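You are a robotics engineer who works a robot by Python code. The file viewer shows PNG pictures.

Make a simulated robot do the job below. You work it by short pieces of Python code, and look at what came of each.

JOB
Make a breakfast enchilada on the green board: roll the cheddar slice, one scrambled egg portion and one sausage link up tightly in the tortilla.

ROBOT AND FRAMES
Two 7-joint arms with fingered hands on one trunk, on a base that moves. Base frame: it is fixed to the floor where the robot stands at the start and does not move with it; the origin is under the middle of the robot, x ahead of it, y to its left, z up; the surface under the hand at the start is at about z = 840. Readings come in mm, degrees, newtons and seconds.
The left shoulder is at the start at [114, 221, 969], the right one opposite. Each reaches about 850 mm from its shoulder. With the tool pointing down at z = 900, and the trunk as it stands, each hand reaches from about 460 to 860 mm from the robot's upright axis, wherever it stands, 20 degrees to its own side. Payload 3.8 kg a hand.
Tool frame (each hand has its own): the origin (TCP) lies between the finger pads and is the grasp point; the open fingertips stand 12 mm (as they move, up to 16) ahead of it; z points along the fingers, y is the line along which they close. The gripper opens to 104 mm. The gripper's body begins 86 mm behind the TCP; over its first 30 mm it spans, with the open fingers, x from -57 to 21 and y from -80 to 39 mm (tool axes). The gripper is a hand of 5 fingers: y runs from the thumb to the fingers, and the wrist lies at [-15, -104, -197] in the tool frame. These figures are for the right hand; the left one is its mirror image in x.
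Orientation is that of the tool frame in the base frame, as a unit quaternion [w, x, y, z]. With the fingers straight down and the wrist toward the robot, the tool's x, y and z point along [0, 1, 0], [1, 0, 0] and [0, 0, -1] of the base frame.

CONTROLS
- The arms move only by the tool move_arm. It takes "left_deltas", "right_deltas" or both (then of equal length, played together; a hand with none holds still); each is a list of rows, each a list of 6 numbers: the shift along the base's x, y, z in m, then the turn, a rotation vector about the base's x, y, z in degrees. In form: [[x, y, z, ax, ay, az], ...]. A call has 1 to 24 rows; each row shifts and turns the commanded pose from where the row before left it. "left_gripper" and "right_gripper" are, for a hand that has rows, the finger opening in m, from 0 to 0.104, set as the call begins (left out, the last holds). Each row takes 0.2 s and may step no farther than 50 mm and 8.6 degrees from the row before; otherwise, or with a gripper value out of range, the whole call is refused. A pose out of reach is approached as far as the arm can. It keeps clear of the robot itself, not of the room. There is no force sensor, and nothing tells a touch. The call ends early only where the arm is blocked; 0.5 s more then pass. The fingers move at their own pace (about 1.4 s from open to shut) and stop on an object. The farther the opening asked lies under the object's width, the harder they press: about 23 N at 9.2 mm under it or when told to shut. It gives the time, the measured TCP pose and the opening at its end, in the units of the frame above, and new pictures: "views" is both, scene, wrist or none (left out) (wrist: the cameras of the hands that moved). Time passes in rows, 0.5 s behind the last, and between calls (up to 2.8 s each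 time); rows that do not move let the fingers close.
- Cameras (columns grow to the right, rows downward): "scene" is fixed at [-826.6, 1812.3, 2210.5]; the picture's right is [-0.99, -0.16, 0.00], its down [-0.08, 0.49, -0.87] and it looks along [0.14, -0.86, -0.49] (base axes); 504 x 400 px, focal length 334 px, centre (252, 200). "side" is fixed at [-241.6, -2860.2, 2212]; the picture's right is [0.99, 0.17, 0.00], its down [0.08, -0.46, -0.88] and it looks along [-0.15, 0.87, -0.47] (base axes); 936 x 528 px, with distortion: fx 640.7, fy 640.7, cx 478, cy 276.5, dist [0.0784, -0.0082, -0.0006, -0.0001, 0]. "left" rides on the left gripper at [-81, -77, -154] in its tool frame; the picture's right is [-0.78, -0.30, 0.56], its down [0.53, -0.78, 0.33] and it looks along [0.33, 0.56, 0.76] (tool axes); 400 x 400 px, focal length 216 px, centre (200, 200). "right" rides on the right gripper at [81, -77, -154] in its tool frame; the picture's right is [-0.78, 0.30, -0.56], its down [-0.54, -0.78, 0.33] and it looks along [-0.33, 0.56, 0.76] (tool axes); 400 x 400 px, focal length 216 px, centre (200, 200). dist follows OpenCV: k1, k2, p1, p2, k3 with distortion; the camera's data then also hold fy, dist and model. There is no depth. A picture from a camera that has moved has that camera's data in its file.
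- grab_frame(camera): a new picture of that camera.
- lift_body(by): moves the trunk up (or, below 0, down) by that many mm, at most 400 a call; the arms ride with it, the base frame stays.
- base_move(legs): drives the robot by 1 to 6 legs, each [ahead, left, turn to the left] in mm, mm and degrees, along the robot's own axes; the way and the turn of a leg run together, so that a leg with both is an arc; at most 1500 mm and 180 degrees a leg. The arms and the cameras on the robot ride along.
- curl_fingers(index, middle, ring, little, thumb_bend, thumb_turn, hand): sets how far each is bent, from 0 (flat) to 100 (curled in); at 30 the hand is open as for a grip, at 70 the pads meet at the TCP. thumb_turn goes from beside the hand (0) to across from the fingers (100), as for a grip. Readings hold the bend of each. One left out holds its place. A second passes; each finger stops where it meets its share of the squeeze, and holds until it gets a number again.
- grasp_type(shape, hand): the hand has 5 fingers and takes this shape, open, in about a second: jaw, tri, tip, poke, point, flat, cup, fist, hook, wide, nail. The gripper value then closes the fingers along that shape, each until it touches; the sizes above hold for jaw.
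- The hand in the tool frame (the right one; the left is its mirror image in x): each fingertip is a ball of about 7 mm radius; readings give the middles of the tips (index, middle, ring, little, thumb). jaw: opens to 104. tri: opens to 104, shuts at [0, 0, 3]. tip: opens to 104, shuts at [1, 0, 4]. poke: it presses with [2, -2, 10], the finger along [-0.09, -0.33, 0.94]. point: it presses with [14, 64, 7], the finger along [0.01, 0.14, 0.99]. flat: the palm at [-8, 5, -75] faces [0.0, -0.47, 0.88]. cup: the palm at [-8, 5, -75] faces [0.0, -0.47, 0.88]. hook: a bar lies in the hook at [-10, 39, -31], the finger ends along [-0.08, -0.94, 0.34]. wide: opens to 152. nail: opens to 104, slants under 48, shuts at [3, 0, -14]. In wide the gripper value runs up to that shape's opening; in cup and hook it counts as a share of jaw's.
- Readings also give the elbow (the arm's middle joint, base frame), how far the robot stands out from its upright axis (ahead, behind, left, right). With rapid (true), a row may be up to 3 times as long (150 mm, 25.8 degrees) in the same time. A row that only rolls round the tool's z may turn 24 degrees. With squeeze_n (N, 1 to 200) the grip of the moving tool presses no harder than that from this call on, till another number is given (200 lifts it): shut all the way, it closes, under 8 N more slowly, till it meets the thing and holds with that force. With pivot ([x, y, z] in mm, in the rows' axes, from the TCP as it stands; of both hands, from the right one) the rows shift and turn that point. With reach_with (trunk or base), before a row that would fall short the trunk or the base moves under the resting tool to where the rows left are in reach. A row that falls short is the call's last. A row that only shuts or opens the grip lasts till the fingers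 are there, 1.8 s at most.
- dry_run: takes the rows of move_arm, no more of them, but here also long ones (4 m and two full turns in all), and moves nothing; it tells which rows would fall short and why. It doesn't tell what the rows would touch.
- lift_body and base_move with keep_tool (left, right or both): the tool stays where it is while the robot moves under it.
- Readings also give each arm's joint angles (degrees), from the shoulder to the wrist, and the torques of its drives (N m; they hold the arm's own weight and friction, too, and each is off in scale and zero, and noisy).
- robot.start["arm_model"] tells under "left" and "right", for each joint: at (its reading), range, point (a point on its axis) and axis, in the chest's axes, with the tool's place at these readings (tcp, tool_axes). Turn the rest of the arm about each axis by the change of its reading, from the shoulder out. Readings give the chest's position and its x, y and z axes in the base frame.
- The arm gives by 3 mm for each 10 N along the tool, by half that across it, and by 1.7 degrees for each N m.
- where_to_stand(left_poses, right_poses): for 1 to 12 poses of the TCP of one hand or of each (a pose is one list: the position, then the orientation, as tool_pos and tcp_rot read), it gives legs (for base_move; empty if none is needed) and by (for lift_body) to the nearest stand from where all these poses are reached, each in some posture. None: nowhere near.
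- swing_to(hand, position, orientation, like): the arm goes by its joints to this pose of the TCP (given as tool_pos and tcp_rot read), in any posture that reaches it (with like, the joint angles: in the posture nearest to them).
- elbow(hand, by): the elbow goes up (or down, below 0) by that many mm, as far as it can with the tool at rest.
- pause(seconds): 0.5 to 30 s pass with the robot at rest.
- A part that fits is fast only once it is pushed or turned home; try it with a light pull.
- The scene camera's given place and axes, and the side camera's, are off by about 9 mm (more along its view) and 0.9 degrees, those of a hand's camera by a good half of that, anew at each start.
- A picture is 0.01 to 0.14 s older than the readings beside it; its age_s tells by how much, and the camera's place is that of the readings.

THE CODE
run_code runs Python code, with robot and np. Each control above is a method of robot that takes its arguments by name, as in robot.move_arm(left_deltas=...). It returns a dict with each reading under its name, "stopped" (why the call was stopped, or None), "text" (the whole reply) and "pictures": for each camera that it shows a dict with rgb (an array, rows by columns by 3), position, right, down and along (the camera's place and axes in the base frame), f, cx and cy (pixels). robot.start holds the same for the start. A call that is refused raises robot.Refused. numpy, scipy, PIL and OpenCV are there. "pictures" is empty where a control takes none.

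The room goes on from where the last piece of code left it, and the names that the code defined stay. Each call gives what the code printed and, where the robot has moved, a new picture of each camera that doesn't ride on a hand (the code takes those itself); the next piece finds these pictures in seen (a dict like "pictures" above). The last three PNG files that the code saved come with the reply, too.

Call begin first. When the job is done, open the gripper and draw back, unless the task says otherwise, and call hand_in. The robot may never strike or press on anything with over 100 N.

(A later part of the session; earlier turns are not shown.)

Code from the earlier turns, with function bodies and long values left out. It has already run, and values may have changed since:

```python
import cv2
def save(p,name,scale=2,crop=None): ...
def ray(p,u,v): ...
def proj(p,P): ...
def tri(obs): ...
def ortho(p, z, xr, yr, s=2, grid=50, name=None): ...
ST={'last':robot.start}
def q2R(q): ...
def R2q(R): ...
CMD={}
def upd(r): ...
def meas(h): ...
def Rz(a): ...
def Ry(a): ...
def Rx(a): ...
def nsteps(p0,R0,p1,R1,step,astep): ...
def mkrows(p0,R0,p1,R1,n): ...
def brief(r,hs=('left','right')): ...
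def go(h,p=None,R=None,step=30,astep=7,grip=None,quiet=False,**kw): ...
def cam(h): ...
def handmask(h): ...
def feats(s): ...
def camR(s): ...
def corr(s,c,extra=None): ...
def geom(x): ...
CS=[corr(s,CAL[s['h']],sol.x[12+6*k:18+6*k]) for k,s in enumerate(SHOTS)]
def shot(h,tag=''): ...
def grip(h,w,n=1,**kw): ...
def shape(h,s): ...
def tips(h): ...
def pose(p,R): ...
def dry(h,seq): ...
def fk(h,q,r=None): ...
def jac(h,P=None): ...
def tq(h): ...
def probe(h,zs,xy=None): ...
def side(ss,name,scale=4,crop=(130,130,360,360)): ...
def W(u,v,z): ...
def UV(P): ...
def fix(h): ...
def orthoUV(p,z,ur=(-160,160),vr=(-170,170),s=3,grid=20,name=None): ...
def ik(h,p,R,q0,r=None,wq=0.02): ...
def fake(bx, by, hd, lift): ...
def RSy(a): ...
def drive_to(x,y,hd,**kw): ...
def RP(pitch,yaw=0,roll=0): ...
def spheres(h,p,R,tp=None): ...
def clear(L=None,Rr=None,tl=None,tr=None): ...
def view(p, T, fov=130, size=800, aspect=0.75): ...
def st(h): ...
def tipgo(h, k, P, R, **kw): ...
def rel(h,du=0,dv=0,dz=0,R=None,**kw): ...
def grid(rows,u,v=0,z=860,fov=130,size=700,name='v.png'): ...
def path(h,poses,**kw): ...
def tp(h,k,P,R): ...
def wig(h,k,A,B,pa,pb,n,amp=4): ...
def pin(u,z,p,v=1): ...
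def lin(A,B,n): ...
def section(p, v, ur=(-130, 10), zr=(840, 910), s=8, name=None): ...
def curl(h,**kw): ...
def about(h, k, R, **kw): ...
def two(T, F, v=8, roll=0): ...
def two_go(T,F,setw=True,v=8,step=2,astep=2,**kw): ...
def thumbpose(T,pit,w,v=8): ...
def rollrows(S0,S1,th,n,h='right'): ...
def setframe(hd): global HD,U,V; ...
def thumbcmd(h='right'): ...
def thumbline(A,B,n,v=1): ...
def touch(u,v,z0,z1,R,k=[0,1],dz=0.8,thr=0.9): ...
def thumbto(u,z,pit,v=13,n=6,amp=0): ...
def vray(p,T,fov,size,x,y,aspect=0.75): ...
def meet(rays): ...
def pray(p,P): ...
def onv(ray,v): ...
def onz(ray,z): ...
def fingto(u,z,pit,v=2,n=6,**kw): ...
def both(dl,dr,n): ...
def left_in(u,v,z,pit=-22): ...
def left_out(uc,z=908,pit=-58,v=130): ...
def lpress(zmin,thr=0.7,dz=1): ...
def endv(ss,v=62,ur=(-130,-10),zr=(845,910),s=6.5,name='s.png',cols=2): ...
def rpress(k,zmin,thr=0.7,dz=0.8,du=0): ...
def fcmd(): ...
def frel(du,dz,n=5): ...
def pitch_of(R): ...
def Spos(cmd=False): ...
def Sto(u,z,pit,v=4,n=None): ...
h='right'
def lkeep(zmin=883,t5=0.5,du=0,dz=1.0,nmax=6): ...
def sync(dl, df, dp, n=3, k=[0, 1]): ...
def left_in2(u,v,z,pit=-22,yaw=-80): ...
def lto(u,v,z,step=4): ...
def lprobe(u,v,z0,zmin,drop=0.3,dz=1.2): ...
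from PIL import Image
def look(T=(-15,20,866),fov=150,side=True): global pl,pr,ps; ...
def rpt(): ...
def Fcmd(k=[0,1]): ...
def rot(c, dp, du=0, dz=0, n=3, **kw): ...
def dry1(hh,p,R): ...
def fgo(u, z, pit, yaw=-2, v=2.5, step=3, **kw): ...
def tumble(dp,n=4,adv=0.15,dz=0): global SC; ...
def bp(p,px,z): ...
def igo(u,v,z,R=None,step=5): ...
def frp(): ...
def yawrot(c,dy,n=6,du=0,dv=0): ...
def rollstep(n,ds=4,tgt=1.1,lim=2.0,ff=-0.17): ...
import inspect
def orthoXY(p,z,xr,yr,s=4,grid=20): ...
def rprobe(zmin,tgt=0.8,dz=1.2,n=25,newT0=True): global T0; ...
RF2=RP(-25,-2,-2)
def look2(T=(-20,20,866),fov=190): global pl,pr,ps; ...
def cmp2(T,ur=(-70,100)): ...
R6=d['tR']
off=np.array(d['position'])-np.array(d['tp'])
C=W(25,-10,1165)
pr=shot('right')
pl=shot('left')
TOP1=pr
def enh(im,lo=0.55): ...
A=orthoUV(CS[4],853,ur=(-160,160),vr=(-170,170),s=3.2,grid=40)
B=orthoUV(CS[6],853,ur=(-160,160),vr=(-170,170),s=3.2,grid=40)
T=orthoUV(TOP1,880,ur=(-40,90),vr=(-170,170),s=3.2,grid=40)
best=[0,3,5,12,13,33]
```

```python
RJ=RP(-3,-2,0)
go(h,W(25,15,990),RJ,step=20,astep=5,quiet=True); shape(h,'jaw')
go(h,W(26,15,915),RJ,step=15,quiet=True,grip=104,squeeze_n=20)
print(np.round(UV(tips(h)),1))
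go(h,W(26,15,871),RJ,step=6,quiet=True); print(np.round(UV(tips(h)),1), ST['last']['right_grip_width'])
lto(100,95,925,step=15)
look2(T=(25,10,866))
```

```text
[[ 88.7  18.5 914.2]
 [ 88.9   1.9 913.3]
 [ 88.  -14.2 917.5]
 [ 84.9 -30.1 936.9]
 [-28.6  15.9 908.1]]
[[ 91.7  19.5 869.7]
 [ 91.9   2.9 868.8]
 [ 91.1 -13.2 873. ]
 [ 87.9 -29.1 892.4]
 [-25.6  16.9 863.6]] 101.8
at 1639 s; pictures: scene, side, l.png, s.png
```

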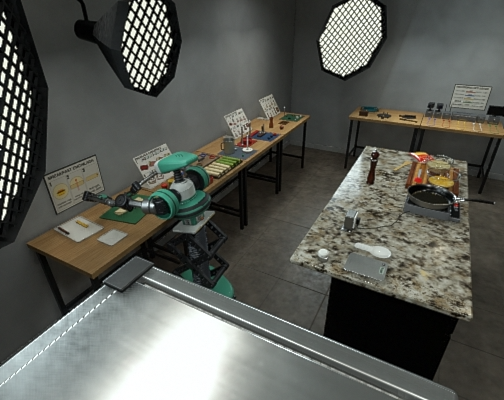

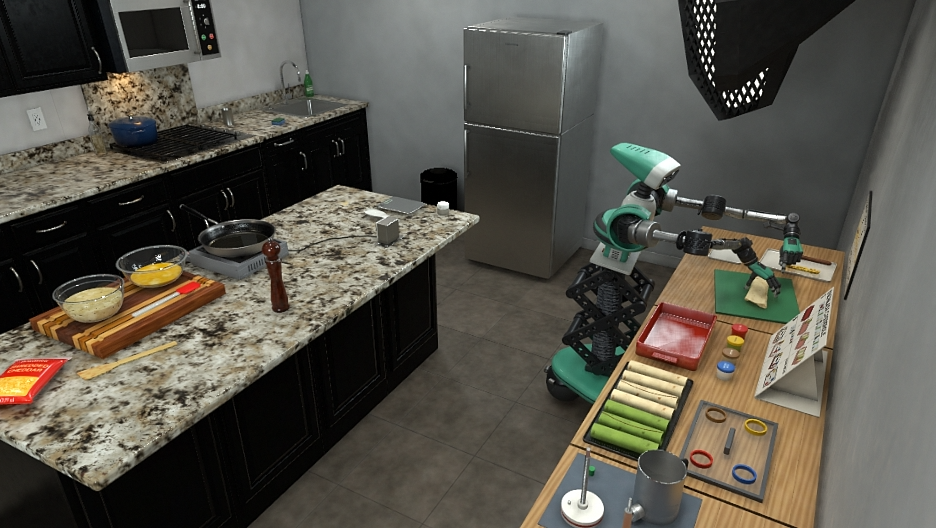

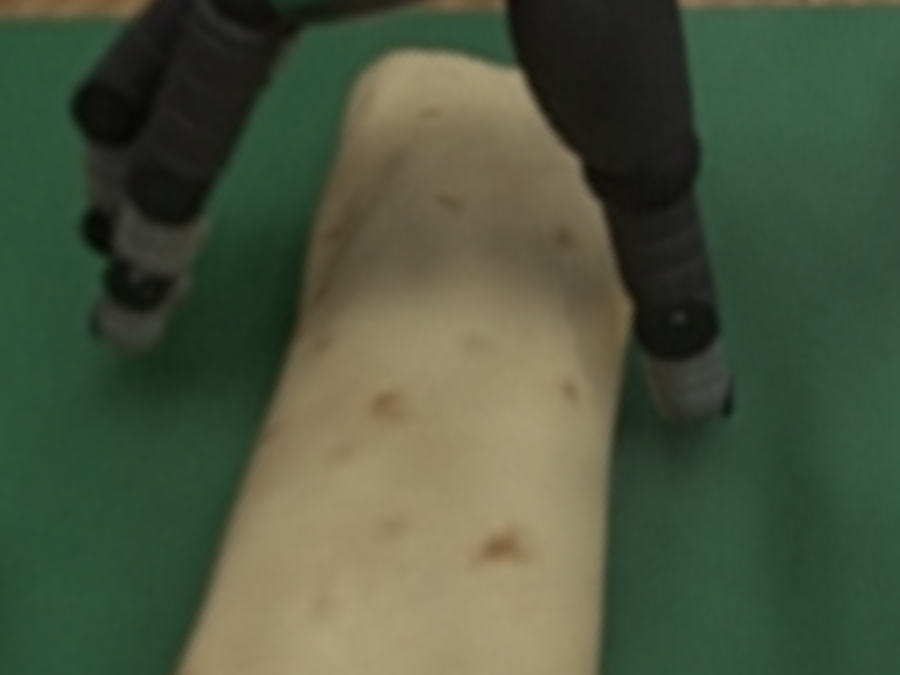

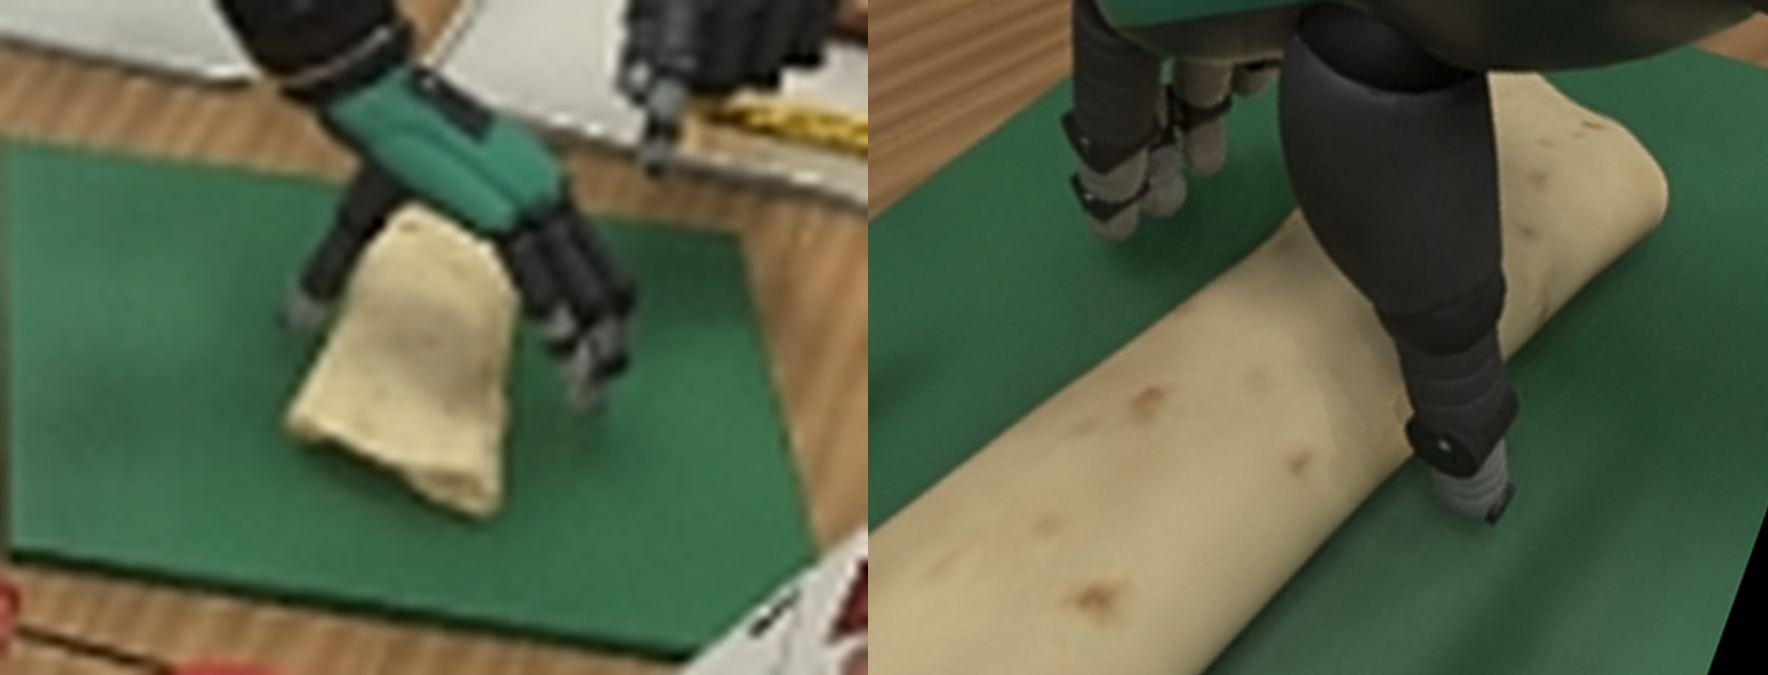

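```python
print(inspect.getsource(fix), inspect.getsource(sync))
print(UV(meas(h)[0]),UV(CMD[h][0]))
rel(h,du=-9,dz=1,step=4,quiet=True)
def gclose(g,sq=4,n=3):
    r=upd(robot.move_arm(right_deltas=[[0]*6]*n,right_gripper=g/1000,squeeze_n=sq))
    print(g,r['right_grip_width'],np.round(UV(tips(h))[[0,1,2,4]],1).tolist(),r['right_bend'])
for g in (85,72,64,56,48): gclose(g)
cmp2((25,10,866))
```

```text
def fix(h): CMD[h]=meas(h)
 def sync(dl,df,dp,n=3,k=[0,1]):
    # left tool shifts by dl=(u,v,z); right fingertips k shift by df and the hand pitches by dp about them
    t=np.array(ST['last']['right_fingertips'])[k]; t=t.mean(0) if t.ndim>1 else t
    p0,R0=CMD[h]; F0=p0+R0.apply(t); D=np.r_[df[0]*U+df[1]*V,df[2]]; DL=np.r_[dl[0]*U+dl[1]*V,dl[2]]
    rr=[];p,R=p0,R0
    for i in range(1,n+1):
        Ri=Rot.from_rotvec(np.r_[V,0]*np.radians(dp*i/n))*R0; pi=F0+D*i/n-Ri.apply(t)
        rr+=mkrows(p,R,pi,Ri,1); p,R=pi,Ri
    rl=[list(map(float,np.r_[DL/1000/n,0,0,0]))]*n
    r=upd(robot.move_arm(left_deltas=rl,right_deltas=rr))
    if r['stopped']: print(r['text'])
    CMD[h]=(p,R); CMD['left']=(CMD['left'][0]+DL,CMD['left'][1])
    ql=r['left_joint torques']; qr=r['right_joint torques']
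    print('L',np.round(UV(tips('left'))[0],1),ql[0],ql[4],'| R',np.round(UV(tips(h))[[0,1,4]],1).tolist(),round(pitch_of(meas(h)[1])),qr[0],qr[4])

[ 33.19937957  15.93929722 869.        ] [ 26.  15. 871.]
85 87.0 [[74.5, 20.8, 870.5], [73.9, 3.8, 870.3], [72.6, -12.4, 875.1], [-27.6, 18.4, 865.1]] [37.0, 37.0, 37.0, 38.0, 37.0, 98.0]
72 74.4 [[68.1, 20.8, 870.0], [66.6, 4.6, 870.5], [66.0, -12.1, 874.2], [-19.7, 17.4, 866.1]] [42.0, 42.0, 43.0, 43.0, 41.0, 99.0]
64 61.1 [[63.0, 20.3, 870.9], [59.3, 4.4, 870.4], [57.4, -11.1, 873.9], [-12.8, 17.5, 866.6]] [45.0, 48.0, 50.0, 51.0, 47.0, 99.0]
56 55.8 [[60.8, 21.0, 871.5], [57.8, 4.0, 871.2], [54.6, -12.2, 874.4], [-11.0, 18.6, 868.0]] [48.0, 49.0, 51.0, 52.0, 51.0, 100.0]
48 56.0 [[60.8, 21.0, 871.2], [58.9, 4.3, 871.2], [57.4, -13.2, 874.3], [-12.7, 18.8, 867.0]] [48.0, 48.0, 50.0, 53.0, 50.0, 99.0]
at 1648 s; pictures: scene, side, l.png, s.png, a.png
```

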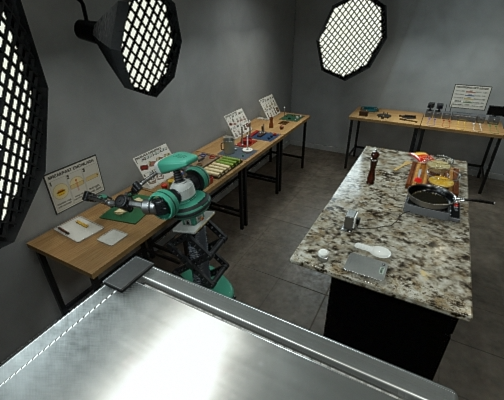

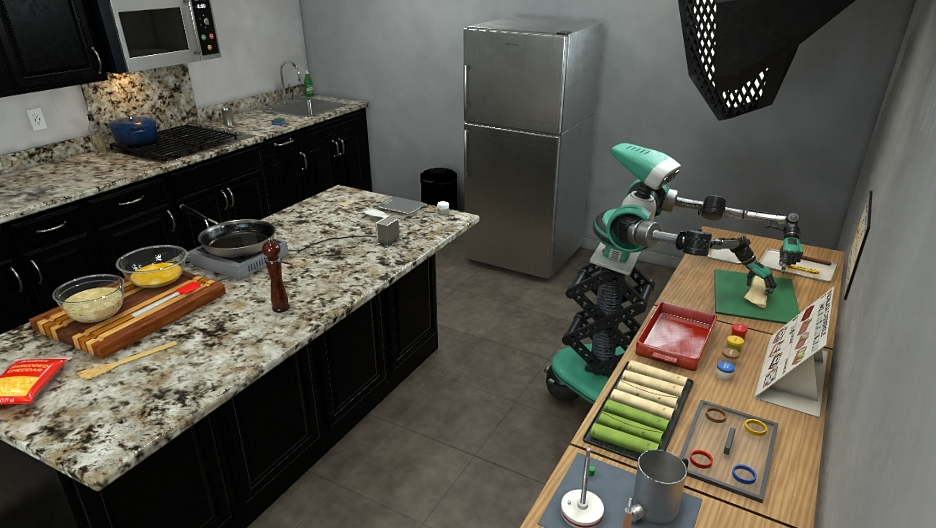

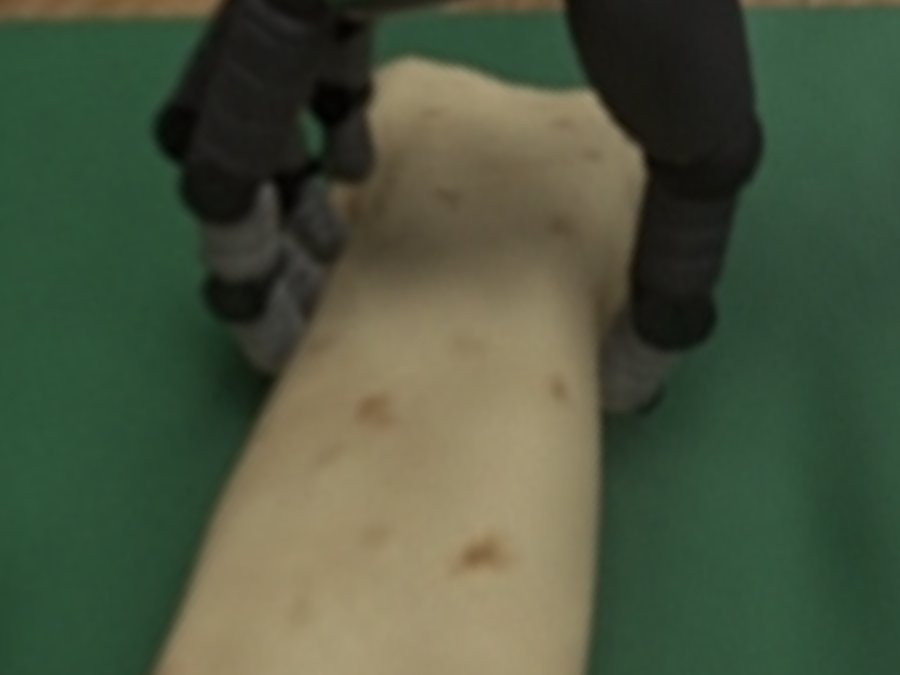

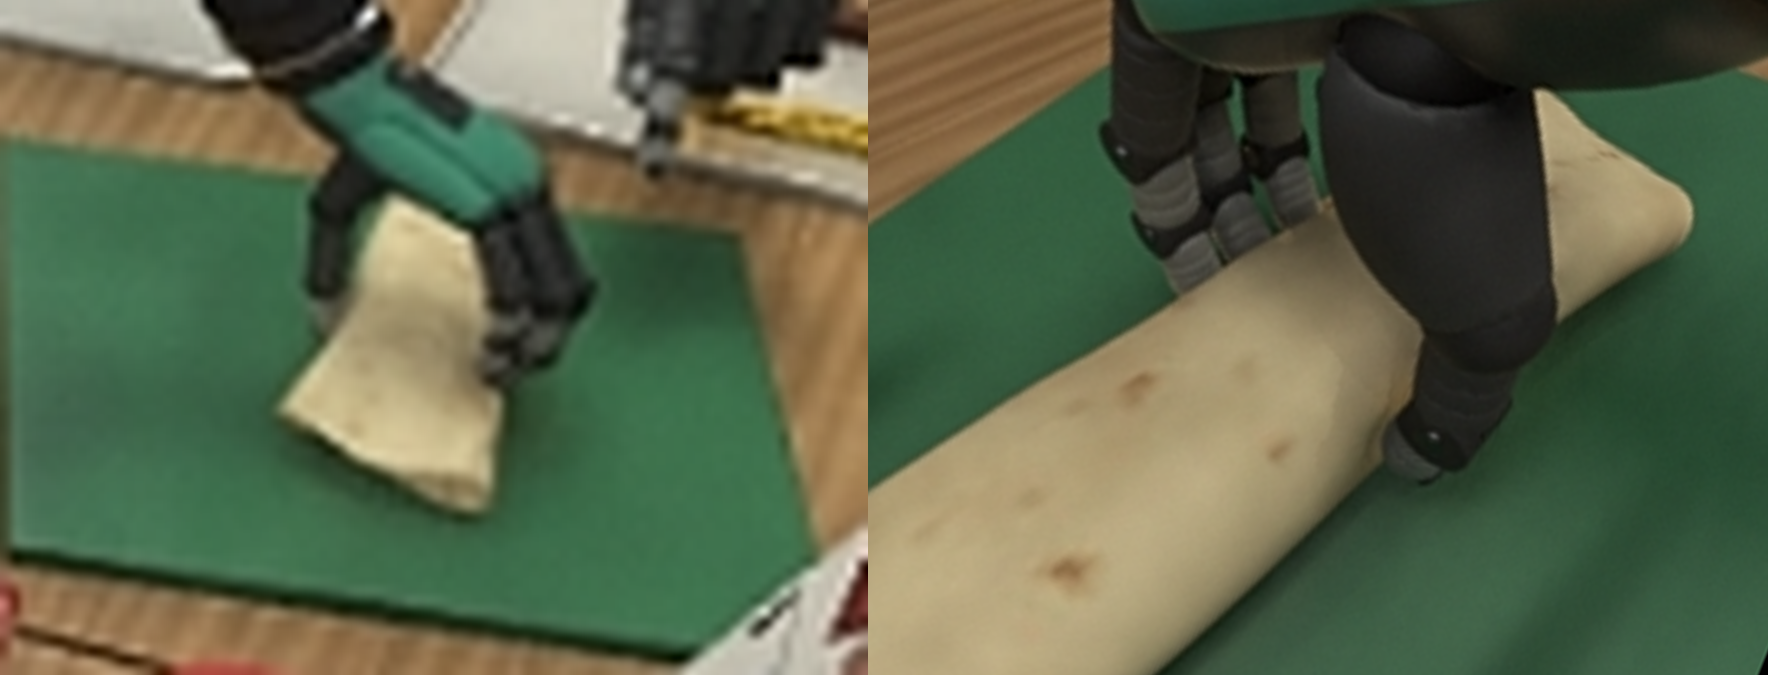

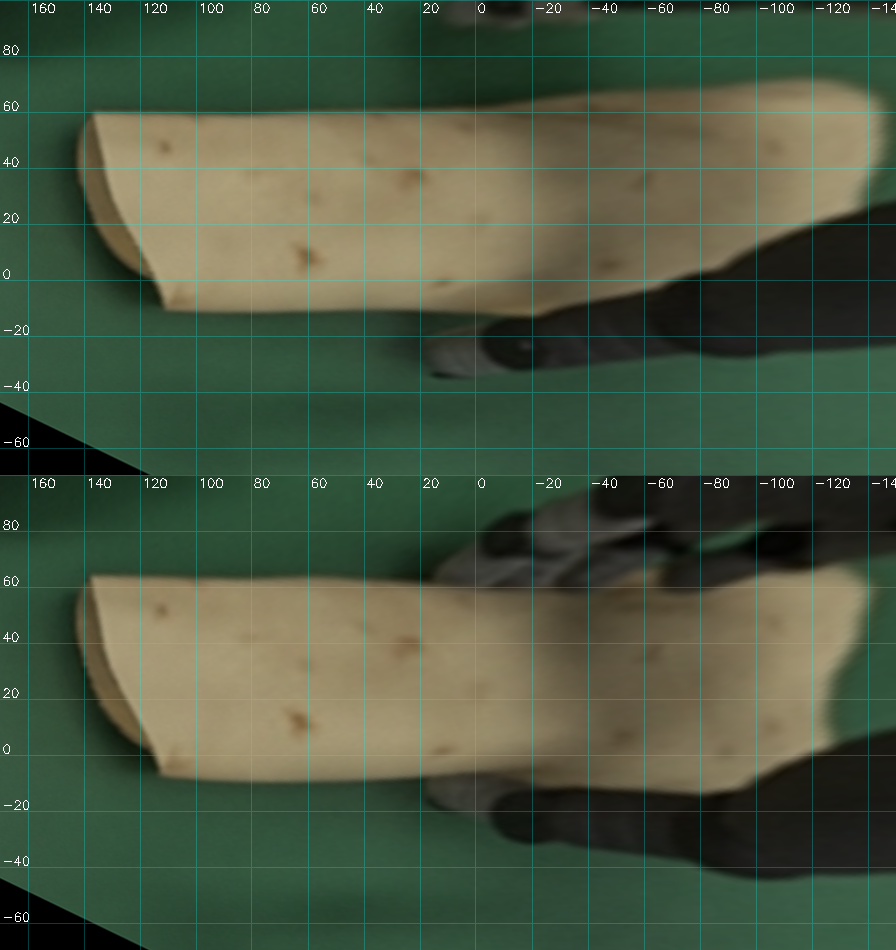

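```python
for g in (66,80,100): gclose(g,sq=15)
rel(h,dz=60,step=10,quiet=True)
cmp2((25,10,866))
```

```text
66 67.2 [[63.3, 19.5, 869.9], [63.1, 2.4, 869.1], [63.4, -14.3, 872.8], [-17.1, 15.6, 866.4]] [44.0, 44.0, 45.0, 44.0, 44.0, 100.0]
80 81.7 [[70.8, 18.3, 870.6], [69.7, 2.3, 870.3], [70.3, -14.9, 873.4], [-24.3, 15.9, 865.7]] [39.0, 39.0, 40.0, 40.0, 39.0, 99.0]
100 94.4 [[80.5, 18.7, 871.7], [81.0, 2.0, 870.6], [81.0, -14.9, 874.9], [-33.0, 17.0, 866.6]] [32.0, 32.0, 31.0, 32.0, 35.0, 97.0]
at 1658 s; pictures: scene, side, l.png, s.png, a.png
```

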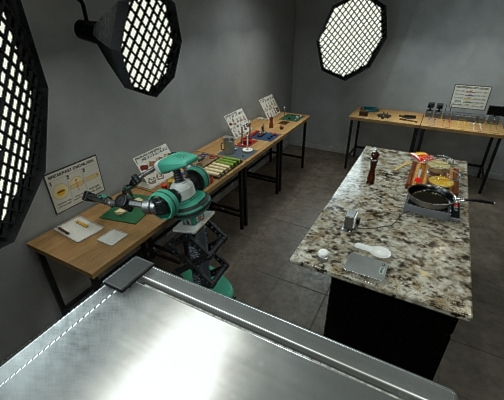

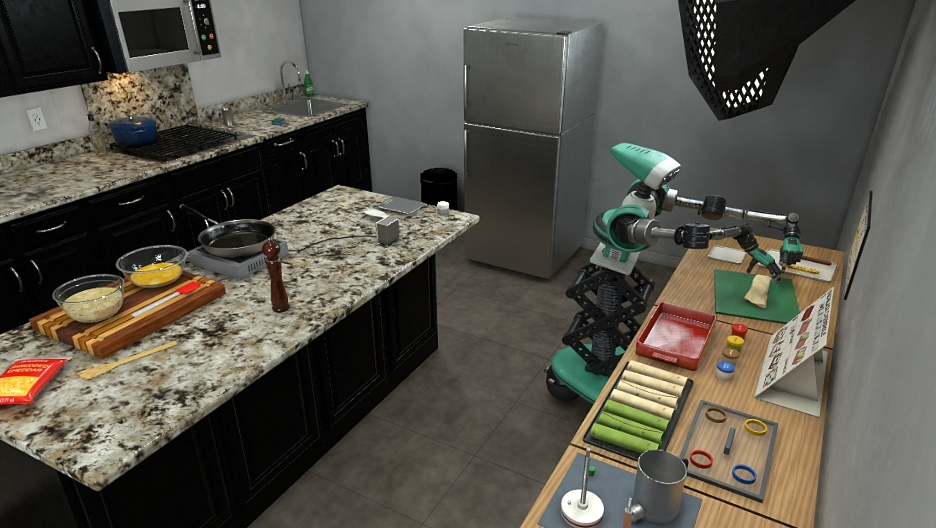

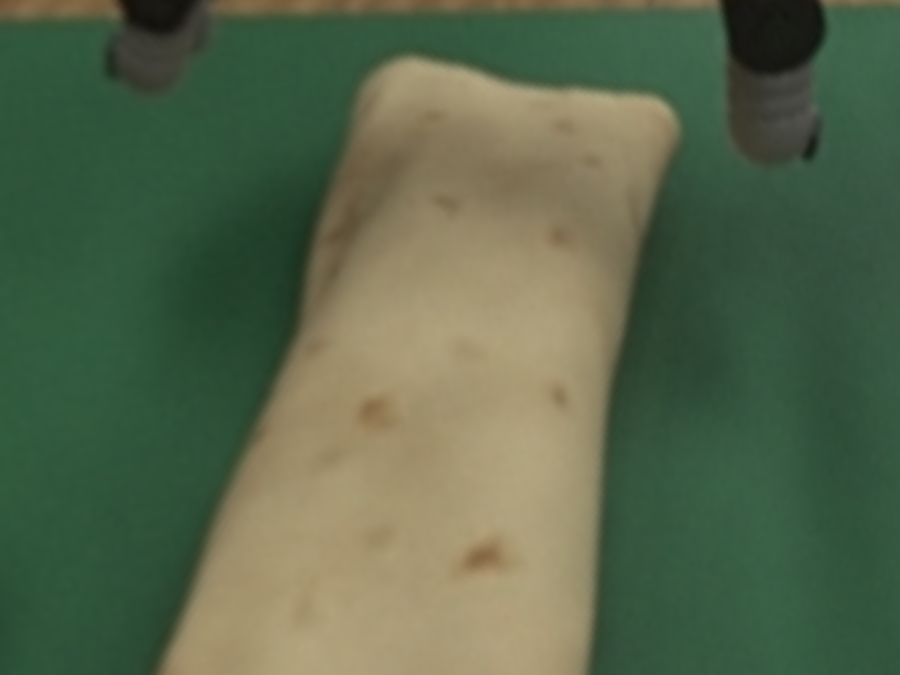

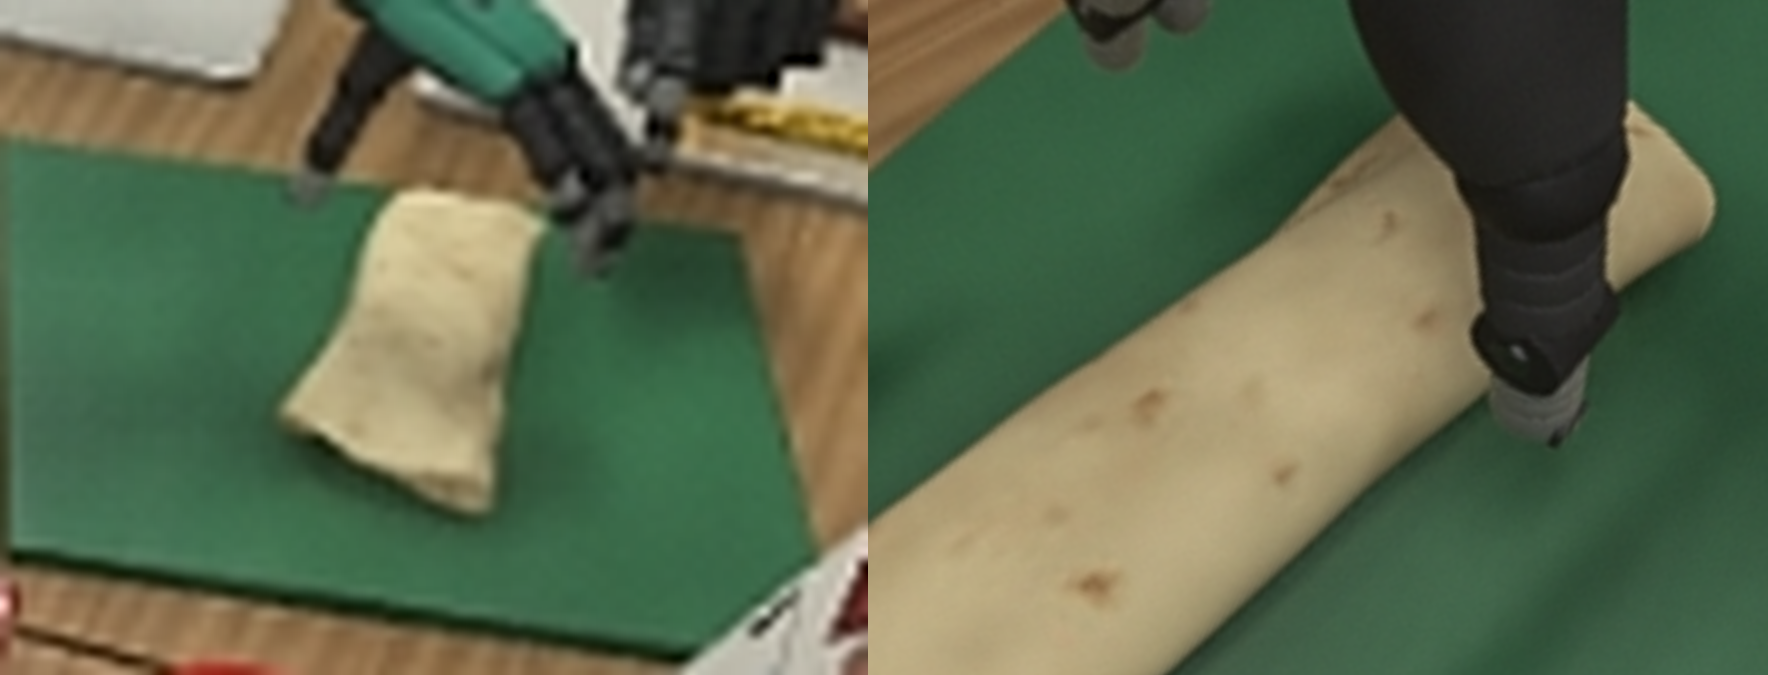

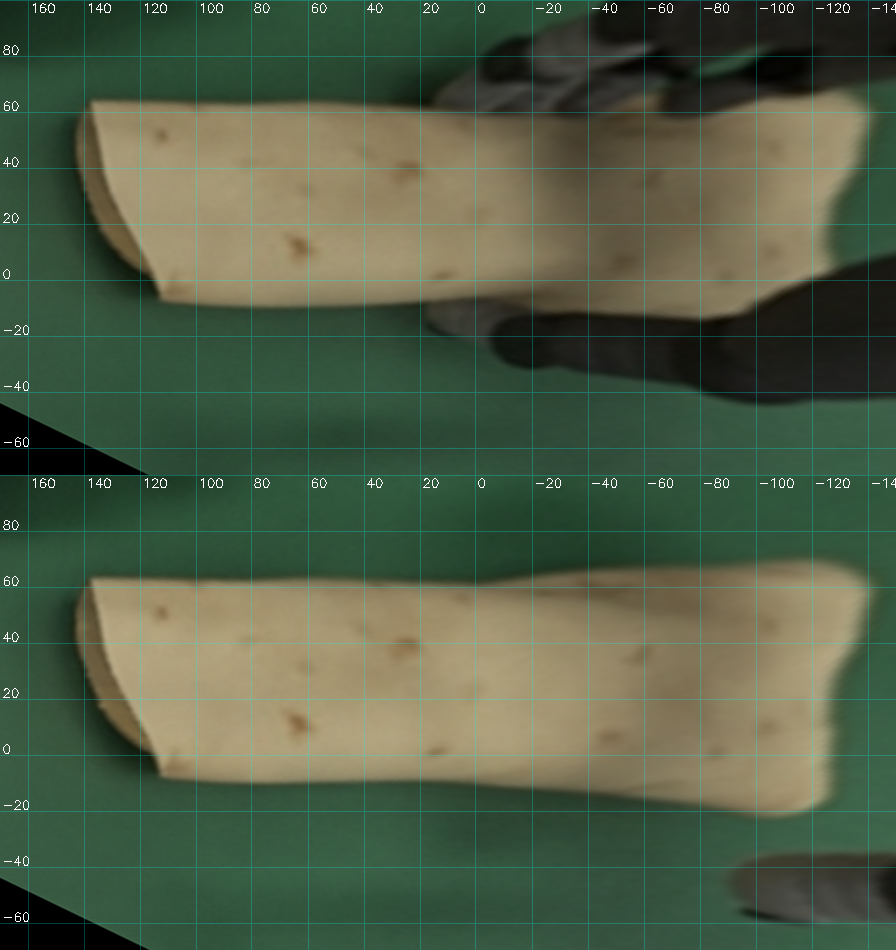

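```python
rel(h,dz=30,step=15,quiet=True)
shape(h,'flat'); curl(h,thumb_bend=0,thumb_turn=0)
upd(robot.move_arm(right_deltas=[[0]*6],squeeze_n=12))
print(ST['last']['right_bend'], ST['last']['right_shape'])
P=tp(h,0,W(92,18,935),RF2); print(dry1(h,*P), clear(Rr=P))
go(h,*P,step=15,astep=4,quiet=True); igo(92,18,892,RF2,step=8); rpt()
rprobe(868,1.0,dz=1.5)
look2(T=(25,10,866))
```

```text
[0.0, 0.0, 0.0, 5.0, 35.0, 4.0] fingers
every row is in reach right fingertips at the last pose, as now bent (base frame): [[600.0, -289.0, 935.0], [603.0, -313.0, 938.0], [587.0, -331.0, 938.0], [554.0, -341.0, 935.0], [507.0, -150.0, 931.0]] (58, 0, 0, 915, 886)
R [[93.5, 18.7, 894.5], [103.7, -3.5, 896.7], [-57.4, 122.5, 890.8]] -25.0 15.2 [-0.55, -0.87, -0.46, -0.02] 0.0 0.0 0.0 | L [ 96.  101.2 933.8] 1.01
[ 93.  17. 892.] 892.5 0.02 [-0.46, 0.04] L [ 95.8 101.2 933.9] 0.99
[ 93.7  17.1 889.4] 891.0 -0.02 [-0.55, 0.08] L [ 96.  101.2 933.7] 0.99
[ 94.7  18.  888.1] 889.5 0.04 [-0.45, 0.01] L [ 95.9 101.3 933.8] 0.97
[ 92.4  17.7 886.7] 888.0 -0.01 [-0.62, 0.1] L [ 96.  101.2 933.6] 1.0
[ 92.7  16.6 884.7] 886.5 0.04 [-0.53, 0.09] L [ 96.  101.2 933.6] 1.0
[ 93.6  16.7 883.9] 885.0 0.02 [-0.6, 0.06] L [ 96.  101.2 933.7] 1.0
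[ 91.2  16.8 882.3] 883.5 0.02 [-0.64, 0.09] L [ 95.9 101.2 933.7] 0.99
[ 92.9  17.8 880.3] 882.0 0.12 [-0.53, -0.01] L [ 96.1 101.3 933.8] 1.04
[ 93.2  17.6 879.9] 880.5 0.05 [-0.61, 0.04] L [ 96.  101.1 934. ] 0.97
[ 92.8  17.7 877.6] 879.0 0.14 [-0.67, 0.08] L [ 95.9 101.2 933.7] 1.0
[ 93.3  18.  876.8] 877.5 0.31 [-0.36, 0.08] L [ 95.8 101.2 933.8] 0.98
[ 92.8  17.8 877.2] 876.0 0.46 [-0.22, 0.14] L [ 95.7 101.2 934. ] 1.0
[ 93.9  18.1 876.4] 874.7 0.93 [-0.18, 0.08] L [ 95.6 101.2 934.1] 1.01
[ 93.6  16.8 876.5] 873.7 1.18 [0.02, 0.1] L [ 95.5 101.2 934.1] 0.99
at 1673 s; pictures: scene, side, l.png, s.png
```

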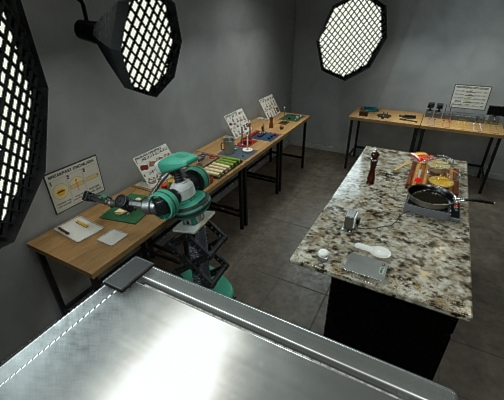

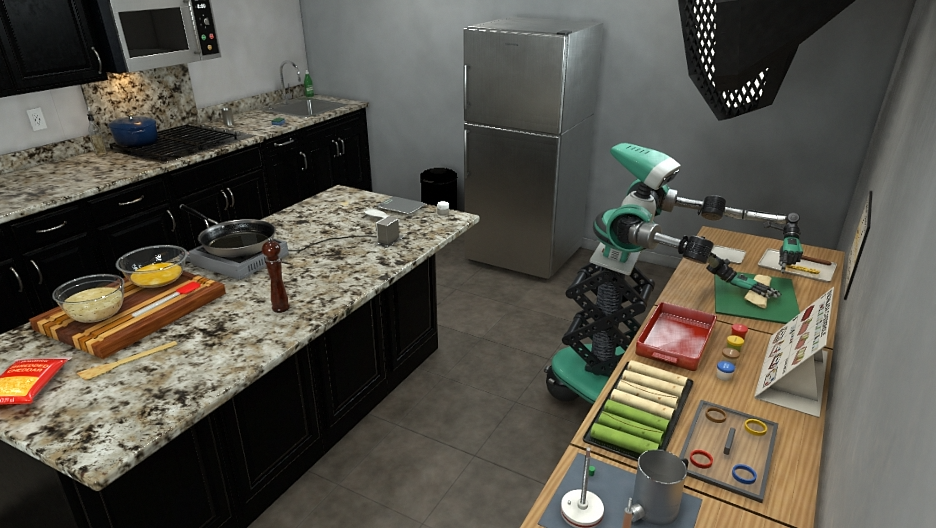

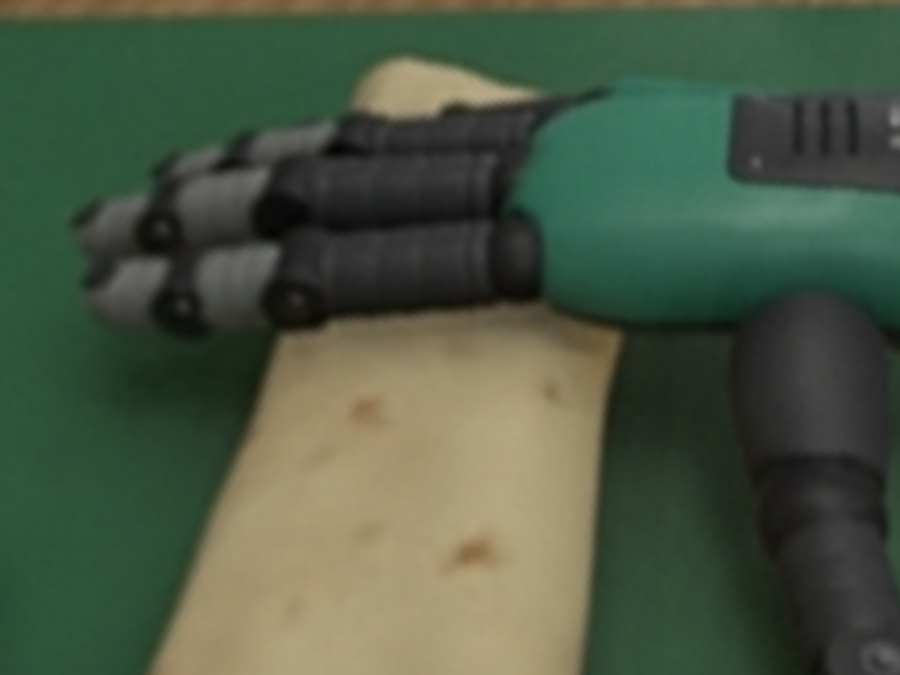

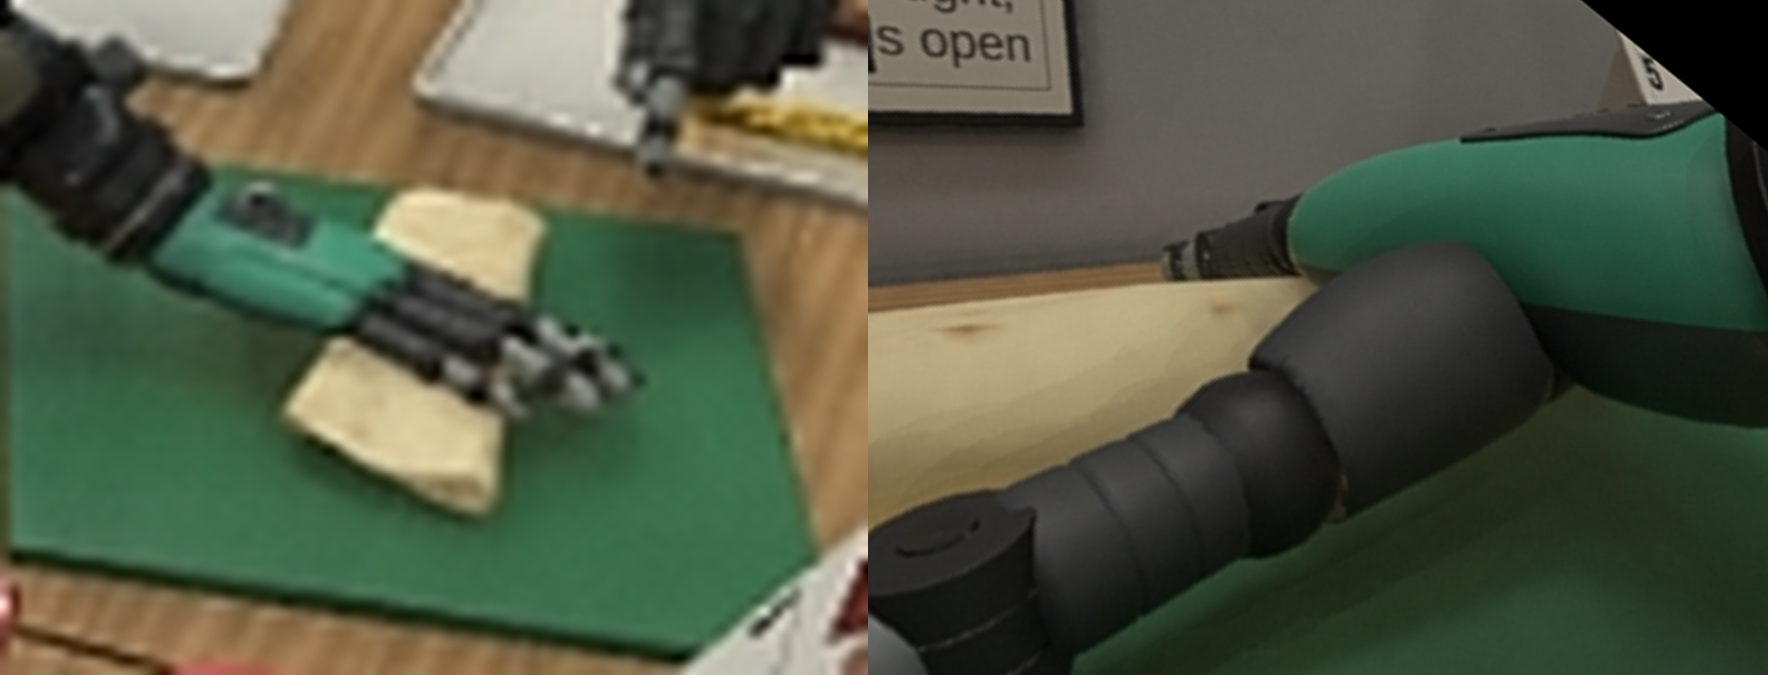

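```python
rollstep(7,ds=-4,tgt=0.9,ff=-0.15); cmp2((15,10,866))
```

```text
[ 90.9  18.2 876.6] cmdz 874.9 d5 1.14 [0.03, 0.02] -25.2
[ 86.6  18.1 877.1] cmdz 876.1 d5 0.9 [-0.26, 0.03] -25.2
[ 82.2  17.5 877.4] cmdz 876.7 d5 0.82 [-0.19, 0.09] -25.1
[ 78.6  18.2 877.6] cmdz 877.1 d5 0.76 [-0.13, 0.06] -25.1
[ 72.8  18.  877.1] cmdz 877.3 d5 0.85 [-0.18, 0.03] -25.2
[ 68.9  17.4 878. ] cmdz 877.0 d5 0.65 [-0.47, 0.1] -25.0
[ 65.1  20.1 876.4] cmdz 876.8 d5 0.52 [-0.36, 0.08] -25.0
at 1678 s; pictures: scene, side, l.png, s.png, a.png
```

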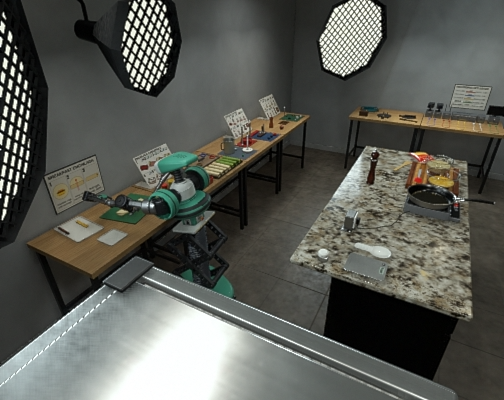

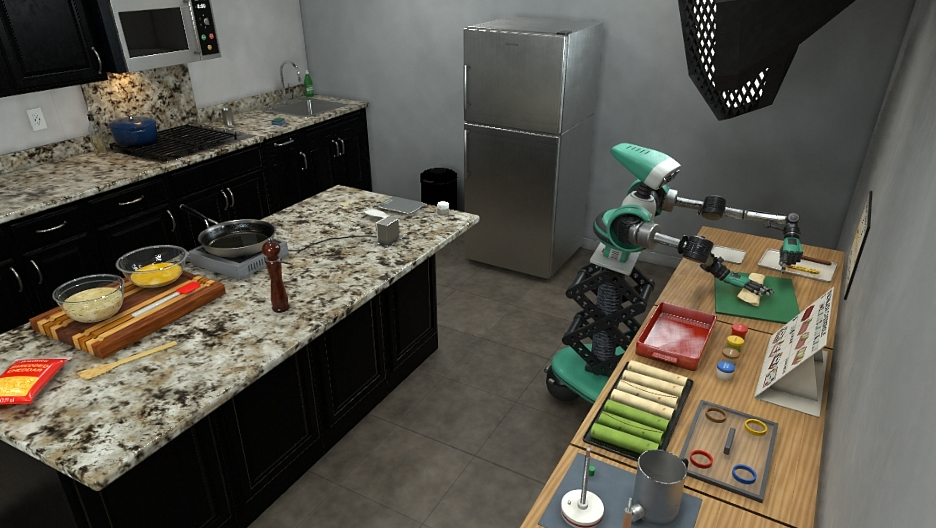

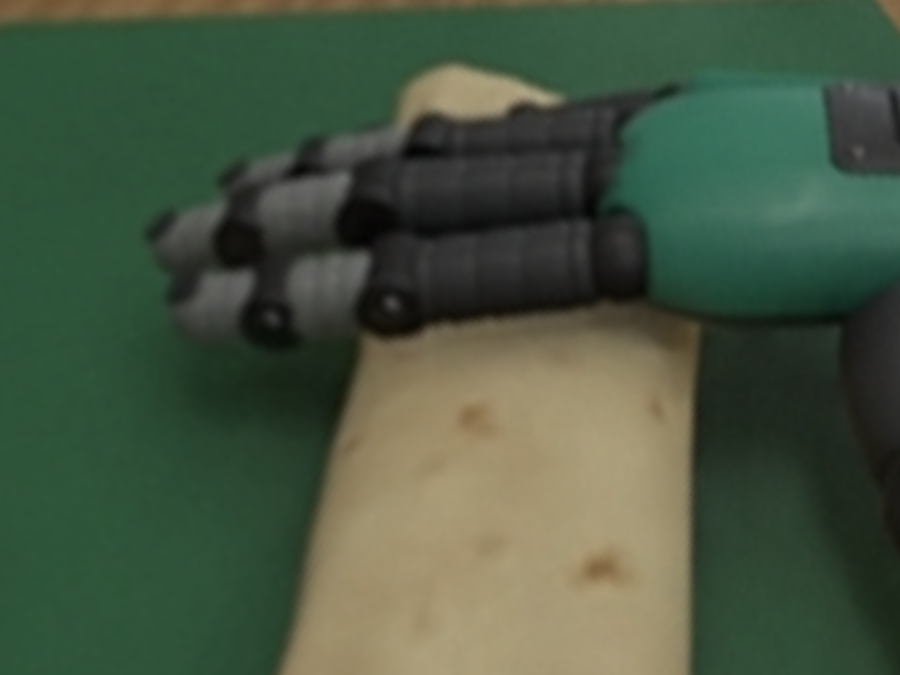

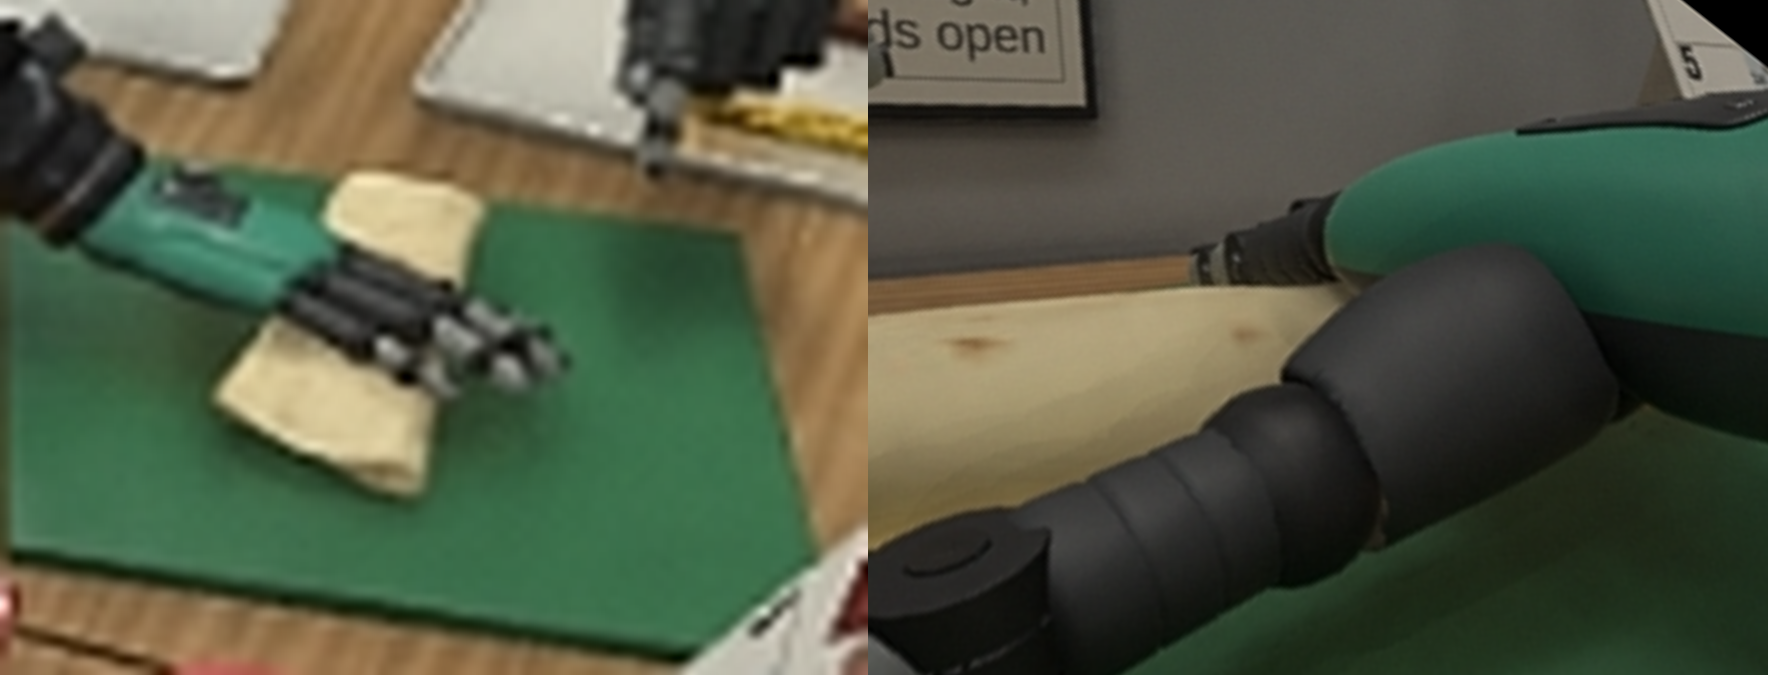

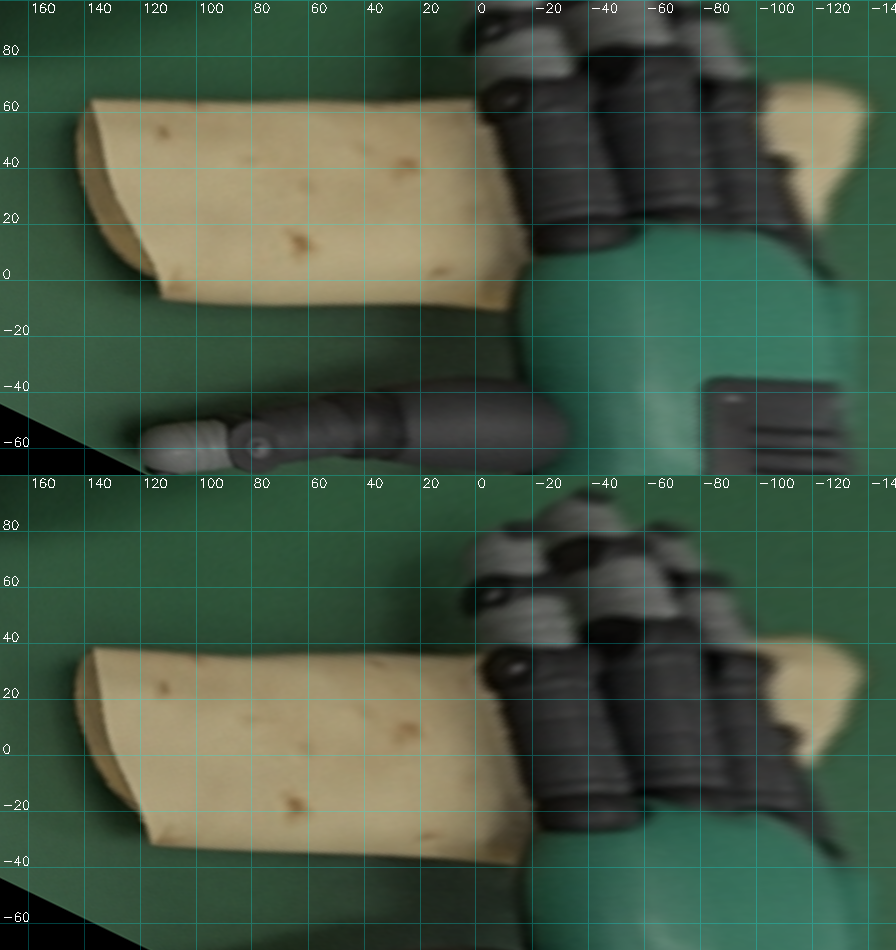

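```python
rel(h,dz=10,step=3,quiet=True); rel(h,dz=35,step=10,quiet=True); rel(h,du=-110,dz=15,step=15,quiet=True); rpt()
def lprof(us,v,z0=900,zmin=872,drop=0.35):
    out=[]
    for u in us:
        lto(u,v,z0,step=6); t0=ST['last']['left_joint torques'][4]; seq=[]
        while True:
            rel('left',dz=-1.5,step=3,quiet=True); q=ST['last']['left_joint torques']; P=UV(tips('left'))[0]
            seq.append((float(round(P[2],1)),float(round(t0-q[4],2))))
            if t0-q[4]>drop or P[2]<zmin: break
        print(u,np.round(P,1),seq[-5:]); out.append(P)
        rel('left',dz=z0-P[2]+3,step=6,quiet=True)
    return out
lto(30,30,915,step=12)
o=lprof([24,14,4,-6,-16,-24],20)
lto(90,90,920,step=15); look2(T=(0,10,866))
```

```text
R [[-44.9, 18.1, 937.6], [-35.7, -5.0, 940.0], [-196.8, 120.9, 933.7]] -25.2 12.23 [0.13, -0.83, -0.58, -0.02] 0.0 0.0 0.0 | L [ 95.7 101.  933.6] 0.95
24 [ 23.8  20.  882.7] [(886.6, 0.04), (885.8, -0.03), (884.2, 0.1), (884.6, 0.19), (882.7, 0.54)]
14 [ 12.5  21.4 884.3] [(887.3, 0.15), (885.7, 0.18), (886.9, 0.2), (884.4, 0.35), (884.3, 0.53)]
4 [  4.3  18.9 886.5] [(887.8, 0.07), (884.7, 0.06), (887.6, 0.18), (885.6, 0.24), (886.5, 0.53)]
-6 [ -7.5  18.2 888. ] [(890.8, 0.03), (889.6, 0.03), (888.4, 0.13), (888.3, 0.29), (888.0, 0.4)]
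-16 [-15.9  17.7 889.9] [(893.4, -0.04), (892.0, -0.05), (891.5, 0.05), (888.5, 0.11), (889.9, 0.45)]
-24 [-23.5  17.3 888.6] [(893.1, -0.07), (893.6, -0.06), (891.2, 0.0), (888.7, 0.12), (888.6, 0.41)]
at 1735 s; pictures: scene, side, l.png, s.png
```

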